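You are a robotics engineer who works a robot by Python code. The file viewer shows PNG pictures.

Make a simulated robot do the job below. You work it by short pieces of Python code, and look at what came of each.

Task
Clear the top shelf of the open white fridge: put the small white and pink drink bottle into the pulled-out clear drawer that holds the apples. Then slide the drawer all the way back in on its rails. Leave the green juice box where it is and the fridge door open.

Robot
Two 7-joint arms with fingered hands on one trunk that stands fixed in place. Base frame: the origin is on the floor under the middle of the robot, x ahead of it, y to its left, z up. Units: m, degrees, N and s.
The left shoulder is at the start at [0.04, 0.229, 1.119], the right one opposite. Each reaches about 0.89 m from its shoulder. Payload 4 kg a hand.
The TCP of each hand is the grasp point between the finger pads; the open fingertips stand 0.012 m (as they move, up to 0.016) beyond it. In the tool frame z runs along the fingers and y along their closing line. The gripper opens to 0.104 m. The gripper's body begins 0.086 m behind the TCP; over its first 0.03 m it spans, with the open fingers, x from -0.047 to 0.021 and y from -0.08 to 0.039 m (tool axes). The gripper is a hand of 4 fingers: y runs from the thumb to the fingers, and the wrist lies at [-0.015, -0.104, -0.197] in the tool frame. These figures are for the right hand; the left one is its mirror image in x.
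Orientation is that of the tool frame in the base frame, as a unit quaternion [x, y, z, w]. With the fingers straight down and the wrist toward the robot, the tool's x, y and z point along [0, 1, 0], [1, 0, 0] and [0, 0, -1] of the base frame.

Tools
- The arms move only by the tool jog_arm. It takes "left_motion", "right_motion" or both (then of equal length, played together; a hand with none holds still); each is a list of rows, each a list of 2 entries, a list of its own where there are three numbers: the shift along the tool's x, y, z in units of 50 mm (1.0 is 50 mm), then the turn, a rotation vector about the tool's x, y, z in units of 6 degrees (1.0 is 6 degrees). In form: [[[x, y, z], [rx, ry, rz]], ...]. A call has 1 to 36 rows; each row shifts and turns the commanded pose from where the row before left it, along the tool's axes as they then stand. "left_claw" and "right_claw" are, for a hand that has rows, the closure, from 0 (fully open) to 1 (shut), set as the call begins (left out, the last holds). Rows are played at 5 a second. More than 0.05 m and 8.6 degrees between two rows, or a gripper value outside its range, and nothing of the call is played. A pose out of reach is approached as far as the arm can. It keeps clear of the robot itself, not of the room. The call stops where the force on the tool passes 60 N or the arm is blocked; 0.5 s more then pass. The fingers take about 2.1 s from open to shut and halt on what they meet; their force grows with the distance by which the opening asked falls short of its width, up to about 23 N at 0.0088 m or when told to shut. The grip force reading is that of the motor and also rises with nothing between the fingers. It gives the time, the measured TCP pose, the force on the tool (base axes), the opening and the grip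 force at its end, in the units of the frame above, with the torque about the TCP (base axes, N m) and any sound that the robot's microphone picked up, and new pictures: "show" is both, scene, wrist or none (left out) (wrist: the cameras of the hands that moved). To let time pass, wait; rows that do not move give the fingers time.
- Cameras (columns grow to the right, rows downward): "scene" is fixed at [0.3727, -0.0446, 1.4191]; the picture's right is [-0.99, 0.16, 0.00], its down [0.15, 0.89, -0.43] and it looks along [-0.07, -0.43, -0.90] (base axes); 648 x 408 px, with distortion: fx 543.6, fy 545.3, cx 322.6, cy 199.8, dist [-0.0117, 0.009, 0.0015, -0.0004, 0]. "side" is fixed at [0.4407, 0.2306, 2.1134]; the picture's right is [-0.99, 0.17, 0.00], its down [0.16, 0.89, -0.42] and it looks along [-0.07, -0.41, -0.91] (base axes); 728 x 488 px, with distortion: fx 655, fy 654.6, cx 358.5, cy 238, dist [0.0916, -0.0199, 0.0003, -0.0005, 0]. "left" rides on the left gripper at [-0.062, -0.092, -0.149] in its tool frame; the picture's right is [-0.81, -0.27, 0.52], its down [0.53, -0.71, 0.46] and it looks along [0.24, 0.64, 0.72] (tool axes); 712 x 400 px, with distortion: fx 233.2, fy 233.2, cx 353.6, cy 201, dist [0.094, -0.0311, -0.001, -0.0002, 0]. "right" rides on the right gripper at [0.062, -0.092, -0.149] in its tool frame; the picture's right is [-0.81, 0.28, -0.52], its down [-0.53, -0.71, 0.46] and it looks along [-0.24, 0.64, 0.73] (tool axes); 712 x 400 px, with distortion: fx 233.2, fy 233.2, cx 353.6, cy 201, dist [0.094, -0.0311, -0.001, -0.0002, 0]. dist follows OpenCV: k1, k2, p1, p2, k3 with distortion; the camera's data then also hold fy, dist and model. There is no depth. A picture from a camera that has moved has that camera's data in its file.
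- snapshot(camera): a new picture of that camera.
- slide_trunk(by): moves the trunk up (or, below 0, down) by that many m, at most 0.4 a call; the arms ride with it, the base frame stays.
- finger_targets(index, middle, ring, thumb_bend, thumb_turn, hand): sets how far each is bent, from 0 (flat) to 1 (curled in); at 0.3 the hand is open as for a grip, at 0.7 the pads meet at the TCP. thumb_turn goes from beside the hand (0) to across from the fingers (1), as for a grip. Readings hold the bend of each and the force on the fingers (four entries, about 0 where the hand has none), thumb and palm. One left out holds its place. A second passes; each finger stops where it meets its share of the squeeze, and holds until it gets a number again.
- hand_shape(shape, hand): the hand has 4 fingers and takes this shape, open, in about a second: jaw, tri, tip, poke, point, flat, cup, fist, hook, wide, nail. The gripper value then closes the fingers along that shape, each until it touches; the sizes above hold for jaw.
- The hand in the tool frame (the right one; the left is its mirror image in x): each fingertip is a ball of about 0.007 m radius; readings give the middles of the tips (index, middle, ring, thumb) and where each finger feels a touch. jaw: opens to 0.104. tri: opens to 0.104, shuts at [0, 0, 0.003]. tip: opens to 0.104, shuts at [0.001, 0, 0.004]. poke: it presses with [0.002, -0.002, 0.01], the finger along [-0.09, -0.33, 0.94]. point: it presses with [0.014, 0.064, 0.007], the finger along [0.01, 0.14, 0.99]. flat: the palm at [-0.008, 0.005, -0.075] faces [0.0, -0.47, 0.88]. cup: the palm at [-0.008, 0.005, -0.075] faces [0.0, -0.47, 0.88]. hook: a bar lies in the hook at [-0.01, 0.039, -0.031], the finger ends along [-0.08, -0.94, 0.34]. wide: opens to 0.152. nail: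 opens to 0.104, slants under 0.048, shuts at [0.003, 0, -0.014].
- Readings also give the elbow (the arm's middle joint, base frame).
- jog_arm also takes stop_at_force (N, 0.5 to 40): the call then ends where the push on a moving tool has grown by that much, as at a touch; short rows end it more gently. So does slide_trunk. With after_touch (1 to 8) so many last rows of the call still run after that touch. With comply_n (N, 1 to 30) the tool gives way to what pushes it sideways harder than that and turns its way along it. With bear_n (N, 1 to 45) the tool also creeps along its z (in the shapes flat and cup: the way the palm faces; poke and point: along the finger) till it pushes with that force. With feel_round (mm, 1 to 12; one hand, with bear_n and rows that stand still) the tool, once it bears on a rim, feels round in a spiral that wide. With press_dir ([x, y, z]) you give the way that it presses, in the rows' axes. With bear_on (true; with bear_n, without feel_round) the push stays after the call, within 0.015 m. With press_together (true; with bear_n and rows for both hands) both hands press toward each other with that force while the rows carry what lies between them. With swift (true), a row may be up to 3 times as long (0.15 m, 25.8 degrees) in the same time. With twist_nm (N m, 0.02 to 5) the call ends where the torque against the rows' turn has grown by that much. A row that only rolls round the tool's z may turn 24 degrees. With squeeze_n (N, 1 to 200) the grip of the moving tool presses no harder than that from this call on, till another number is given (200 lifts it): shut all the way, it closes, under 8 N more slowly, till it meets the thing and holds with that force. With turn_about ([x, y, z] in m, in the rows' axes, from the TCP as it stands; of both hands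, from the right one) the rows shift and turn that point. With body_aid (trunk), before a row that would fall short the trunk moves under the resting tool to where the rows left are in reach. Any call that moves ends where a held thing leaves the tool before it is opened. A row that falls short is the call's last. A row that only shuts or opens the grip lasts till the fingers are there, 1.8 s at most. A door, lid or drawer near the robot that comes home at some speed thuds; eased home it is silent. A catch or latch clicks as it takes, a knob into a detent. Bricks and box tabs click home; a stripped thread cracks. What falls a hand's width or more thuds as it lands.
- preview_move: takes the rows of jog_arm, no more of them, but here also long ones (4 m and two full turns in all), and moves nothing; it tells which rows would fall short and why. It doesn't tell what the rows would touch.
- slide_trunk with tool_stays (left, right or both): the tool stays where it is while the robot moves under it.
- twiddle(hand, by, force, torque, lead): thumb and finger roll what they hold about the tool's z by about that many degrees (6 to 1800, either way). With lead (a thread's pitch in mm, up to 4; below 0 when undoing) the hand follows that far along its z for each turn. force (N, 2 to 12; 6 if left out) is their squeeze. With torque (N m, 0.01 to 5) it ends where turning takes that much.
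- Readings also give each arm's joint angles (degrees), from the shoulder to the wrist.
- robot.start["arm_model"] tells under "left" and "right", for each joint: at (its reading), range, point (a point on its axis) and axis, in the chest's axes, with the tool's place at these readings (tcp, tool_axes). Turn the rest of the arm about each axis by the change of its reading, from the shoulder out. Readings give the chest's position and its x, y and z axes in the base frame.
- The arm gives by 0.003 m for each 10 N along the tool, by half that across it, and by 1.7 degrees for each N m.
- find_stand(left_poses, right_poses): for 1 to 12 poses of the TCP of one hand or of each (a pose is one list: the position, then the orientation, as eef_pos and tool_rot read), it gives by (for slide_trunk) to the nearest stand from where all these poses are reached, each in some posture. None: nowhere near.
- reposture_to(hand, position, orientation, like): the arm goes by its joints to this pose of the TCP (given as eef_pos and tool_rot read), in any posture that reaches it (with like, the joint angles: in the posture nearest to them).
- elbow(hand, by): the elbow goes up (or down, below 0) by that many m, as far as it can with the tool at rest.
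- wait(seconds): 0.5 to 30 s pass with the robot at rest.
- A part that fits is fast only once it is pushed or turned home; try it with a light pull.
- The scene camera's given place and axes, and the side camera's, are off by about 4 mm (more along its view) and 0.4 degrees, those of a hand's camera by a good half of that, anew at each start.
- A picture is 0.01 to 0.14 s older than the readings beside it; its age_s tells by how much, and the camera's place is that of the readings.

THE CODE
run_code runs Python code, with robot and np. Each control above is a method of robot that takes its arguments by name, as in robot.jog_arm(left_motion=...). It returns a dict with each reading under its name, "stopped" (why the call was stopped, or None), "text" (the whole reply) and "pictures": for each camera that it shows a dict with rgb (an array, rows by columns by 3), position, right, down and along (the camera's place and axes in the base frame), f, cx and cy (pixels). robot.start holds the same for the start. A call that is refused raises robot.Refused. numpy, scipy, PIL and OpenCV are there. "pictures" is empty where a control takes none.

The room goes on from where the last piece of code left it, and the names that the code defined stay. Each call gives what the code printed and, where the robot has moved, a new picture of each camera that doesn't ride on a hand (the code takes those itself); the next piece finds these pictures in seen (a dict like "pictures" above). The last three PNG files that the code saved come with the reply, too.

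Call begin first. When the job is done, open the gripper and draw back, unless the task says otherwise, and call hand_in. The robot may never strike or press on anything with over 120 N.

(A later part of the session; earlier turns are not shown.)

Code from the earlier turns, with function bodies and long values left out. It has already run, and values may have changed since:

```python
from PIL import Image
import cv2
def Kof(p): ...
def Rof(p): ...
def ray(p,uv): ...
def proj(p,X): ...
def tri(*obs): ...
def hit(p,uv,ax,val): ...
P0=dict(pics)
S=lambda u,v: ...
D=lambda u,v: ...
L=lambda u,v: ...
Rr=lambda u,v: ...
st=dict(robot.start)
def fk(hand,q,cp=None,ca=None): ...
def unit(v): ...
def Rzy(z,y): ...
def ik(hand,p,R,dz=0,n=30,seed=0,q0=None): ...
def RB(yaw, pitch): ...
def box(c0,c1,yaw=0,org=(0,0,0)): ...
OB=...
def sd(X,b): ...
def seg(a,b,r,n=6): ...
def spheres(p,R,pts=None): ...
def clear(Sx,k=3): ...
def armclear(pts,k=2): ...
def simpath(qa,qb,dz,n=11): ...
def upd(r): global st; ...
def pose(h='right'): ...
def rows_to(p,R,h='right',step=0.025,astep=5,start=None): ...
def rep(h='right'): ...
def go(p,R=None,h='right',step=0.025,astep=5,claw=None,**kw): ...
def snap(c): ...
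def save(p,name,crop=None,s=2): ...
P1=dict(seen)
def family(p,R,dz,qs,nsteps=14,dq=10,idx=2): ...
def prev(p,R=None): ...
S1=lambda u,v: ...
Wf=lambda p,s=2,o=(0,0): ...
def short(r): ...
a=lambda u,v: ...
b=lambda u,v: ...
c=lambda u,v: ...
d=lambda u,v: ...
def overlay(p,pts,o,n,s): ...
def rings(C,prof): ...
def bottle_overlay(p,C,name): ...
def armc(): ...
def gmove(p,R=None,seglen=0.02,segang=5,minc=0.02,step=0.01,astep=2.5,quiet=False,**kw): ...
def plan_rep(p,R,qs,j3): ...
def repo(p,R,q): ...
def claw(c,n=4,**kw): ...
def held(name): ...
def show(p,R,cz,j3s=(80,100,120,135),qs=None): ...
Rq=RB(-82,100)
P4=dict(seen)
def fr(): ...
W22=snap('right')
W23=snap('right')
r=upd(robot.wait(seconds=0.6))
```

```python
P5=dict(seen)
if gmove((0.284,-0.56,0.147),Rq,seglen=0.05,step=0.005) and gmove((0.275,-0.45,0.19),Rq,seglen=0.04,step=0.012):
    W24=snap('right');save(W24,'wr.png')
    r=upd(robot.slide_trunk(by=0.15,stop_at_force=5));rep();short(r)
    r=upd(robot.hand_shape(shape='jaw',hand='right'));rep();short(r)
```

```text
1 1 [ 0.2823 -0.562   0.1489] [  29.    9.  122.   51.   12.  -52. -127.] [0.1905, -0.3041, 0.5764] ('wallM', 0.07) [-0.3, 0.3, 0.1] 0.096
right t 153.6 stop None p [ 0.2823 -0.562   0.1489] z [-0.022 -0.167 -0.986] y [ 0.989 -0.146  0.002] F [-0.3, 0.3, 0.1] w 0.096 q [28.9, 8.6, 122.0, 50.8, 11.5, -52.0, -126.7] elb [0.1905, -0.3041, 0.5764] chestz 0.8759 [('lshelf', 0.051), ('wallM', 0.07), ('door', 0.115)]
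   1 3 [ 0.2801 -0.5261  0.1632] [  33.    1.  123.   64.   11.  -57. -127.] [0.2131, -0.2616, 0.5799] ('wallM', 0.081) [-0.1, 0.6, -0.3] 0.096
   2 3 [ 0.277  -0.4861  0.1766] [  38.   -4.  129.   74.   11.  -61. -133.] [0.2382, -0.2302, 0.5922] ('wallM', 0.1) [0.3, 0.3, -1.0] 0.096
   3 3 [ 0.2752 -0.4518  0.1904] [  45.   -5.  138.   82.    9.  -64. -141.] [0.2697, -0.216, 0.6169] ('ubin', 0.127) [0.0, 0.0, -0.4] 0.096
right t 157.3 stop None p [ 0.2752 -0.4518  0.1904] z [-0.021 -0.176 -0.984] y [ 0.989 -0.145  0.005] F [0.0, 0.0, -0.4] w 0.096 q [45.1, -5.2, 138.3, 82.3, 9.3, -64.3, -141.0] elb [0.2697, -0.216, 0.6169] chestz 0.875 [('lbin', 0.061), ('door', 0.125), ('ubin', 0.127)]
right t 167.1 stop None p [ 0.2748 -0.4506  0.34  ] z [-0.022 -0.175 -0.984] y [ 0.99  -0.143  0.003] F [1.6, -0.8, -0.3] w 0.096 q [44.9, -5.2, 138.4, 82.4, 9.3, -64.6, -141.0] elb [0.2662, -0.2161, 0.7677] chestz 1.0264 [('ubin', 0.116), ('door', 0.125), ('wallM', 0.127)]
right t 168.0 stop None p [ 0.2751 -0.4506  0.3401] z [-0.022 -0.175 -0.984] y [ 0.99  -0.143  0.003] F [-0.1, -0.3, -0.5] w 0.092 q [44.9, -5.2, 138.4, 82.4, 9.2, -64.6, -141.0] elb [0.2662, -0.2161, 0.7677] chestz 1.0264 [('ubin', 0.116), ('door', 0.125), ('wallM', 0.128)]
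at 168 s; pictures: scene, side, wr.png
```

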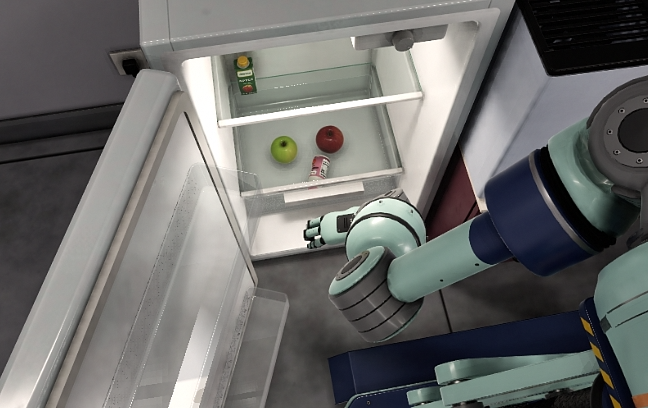

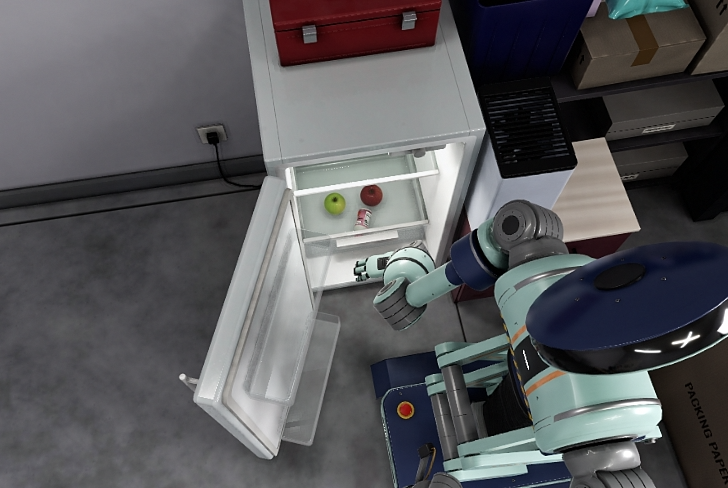

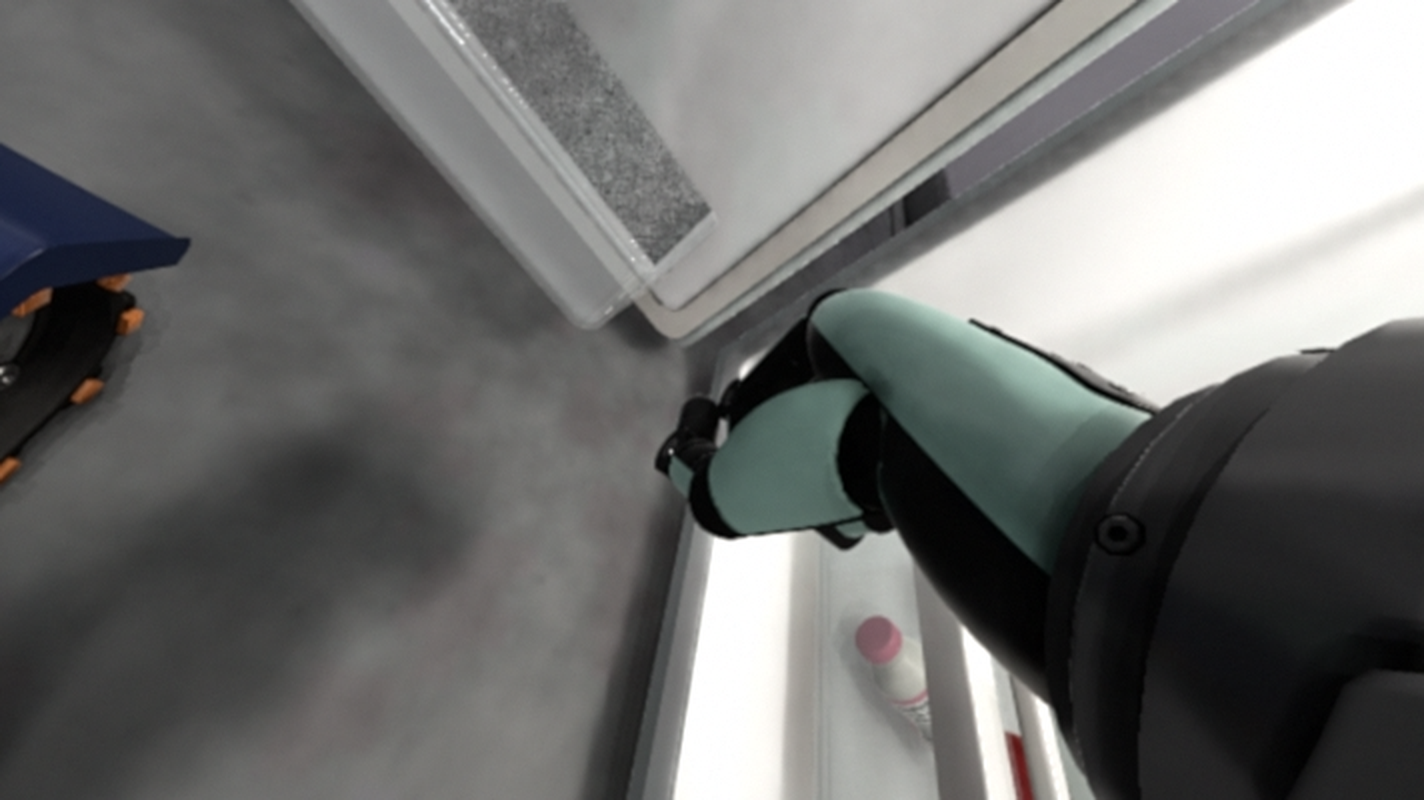

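```python
claw(0.0,n=2,squeeze_n=200)
r=upd(robot.wait(seconds=2));short(r)
F=snap('scene');cr=lambda p:p['rgb'][30:310,150:470]
Image.fromarray(np.hstack([cr(P1['scene']),cr(F)])).resize((1920,840),Image.LANCZOS).save('a.png')
def shift(a,b,x0,y0,x1,y1):
    g=lambda p:cv2.resize(cv2.cvtColor(p['rgb'][y0:y1,x0:x1],cv2.COLOR_RGB2GRAY).astype(np.float32),None,fx=4,fy=4,interpolation=cv2.INTER_CUBIC)
    A=g(a);B=g(b);m=cv2.matchTemplate(B,A[20:-20,20:-20],cv2.TM_CCOEFF_NORMED);l=cv2.minMaxLoc(m);return (np.array(l[3])-20)/4,round(l[1],2)
print('apples since end stop',shift(P5['scene'],F,262,122,352,168))
print('handle corner',shift(P5['scene'],F,274,188,304,212))
print('juice',shift(P4['scene'],F,228,48,264,100), shift(P0['scene'],F,228,50,255,72))
print('door',shift(P0['scene'],F,0,250,120,400))
print('appliance top',shift(P0['scene'],F,525,40,590,95))
```

```text
right t 168.7 stop None p [ 0.275  -0.4506  0.3402] z [-0.022 -0.175 -0.984] y [ 0.99  -0.143  0.003] F [-1.0, -0.6, -0.2] w 0.1028 q [44.9, -5.2, 138.4, 82.4, 9.2, -64.6, -141.0] elb [0.2662, -0.2161, 0.7677] chestz 1.0264 [('ubin', 0.116), ('door', 0.125), ('wallM', 0.128)]
  >> right joints allow a turn about the tool's z of: [80.0, -260.0]
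grip 0.0 ff [0.0, 0.1, 0.0, 0.0, 0.0, 0.0] tips [[0.0062, 0.0542, 0.0043], [-0.0111, 0.0583, 0.0039], [-0.0269, 0.0587, 0.0002], [-0.0001, -0.0591, 0.0029]] T [-0.02, 0.0, 0.01]
apples since end stop (array([0., 0.]), 1.0)
handle corner (array([0.  , 0.25]), 0.98)
juice (array([0., 0.]), 1.0) (array([0., 0.]), 0.99)
door (array([0., 0.]), 0.99)
appliance top (array([-3., -1.]), 1.0)
at 171 s; pictures: scene, side, a.png
```

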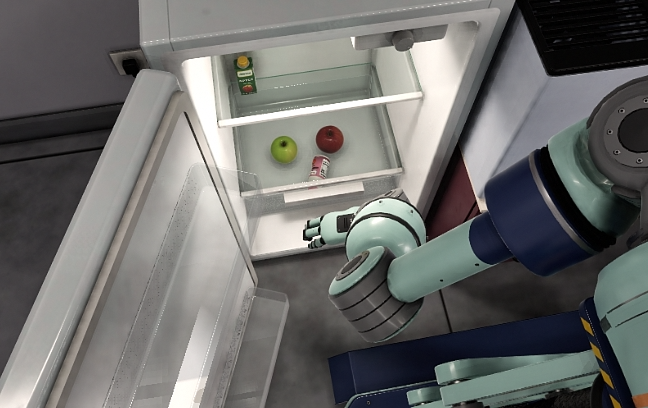

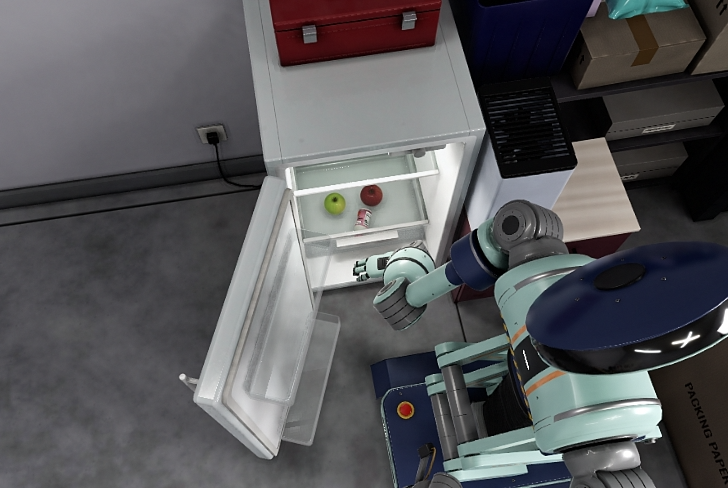

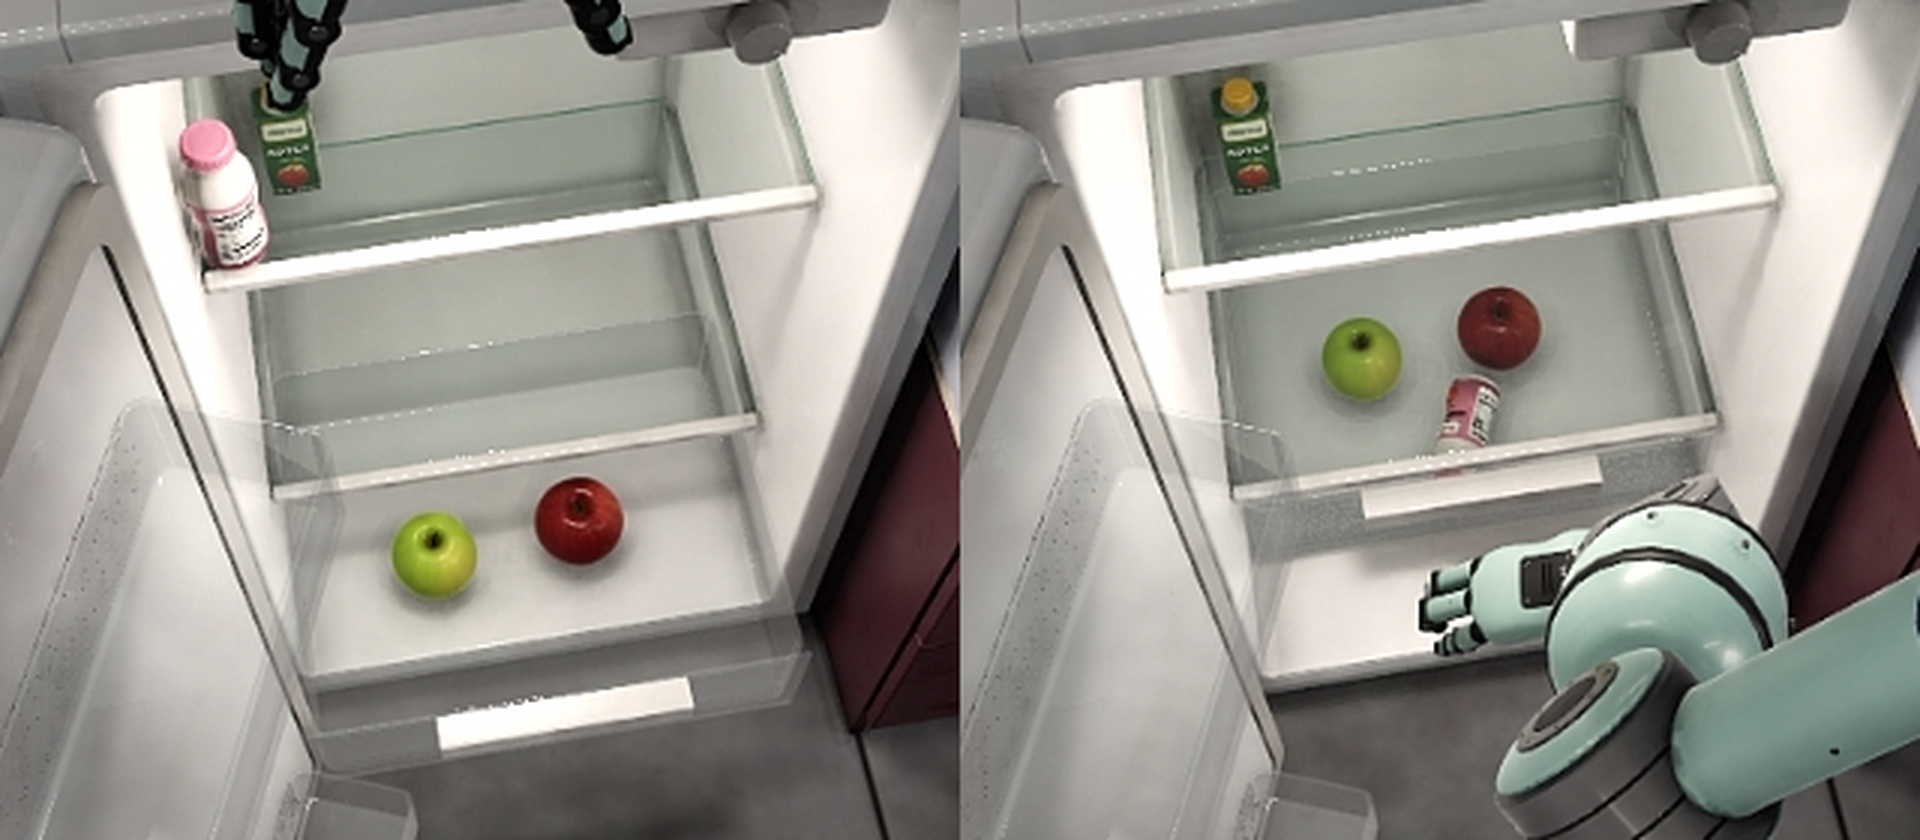

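Request:
hand_in()

```text
Handed in.
```

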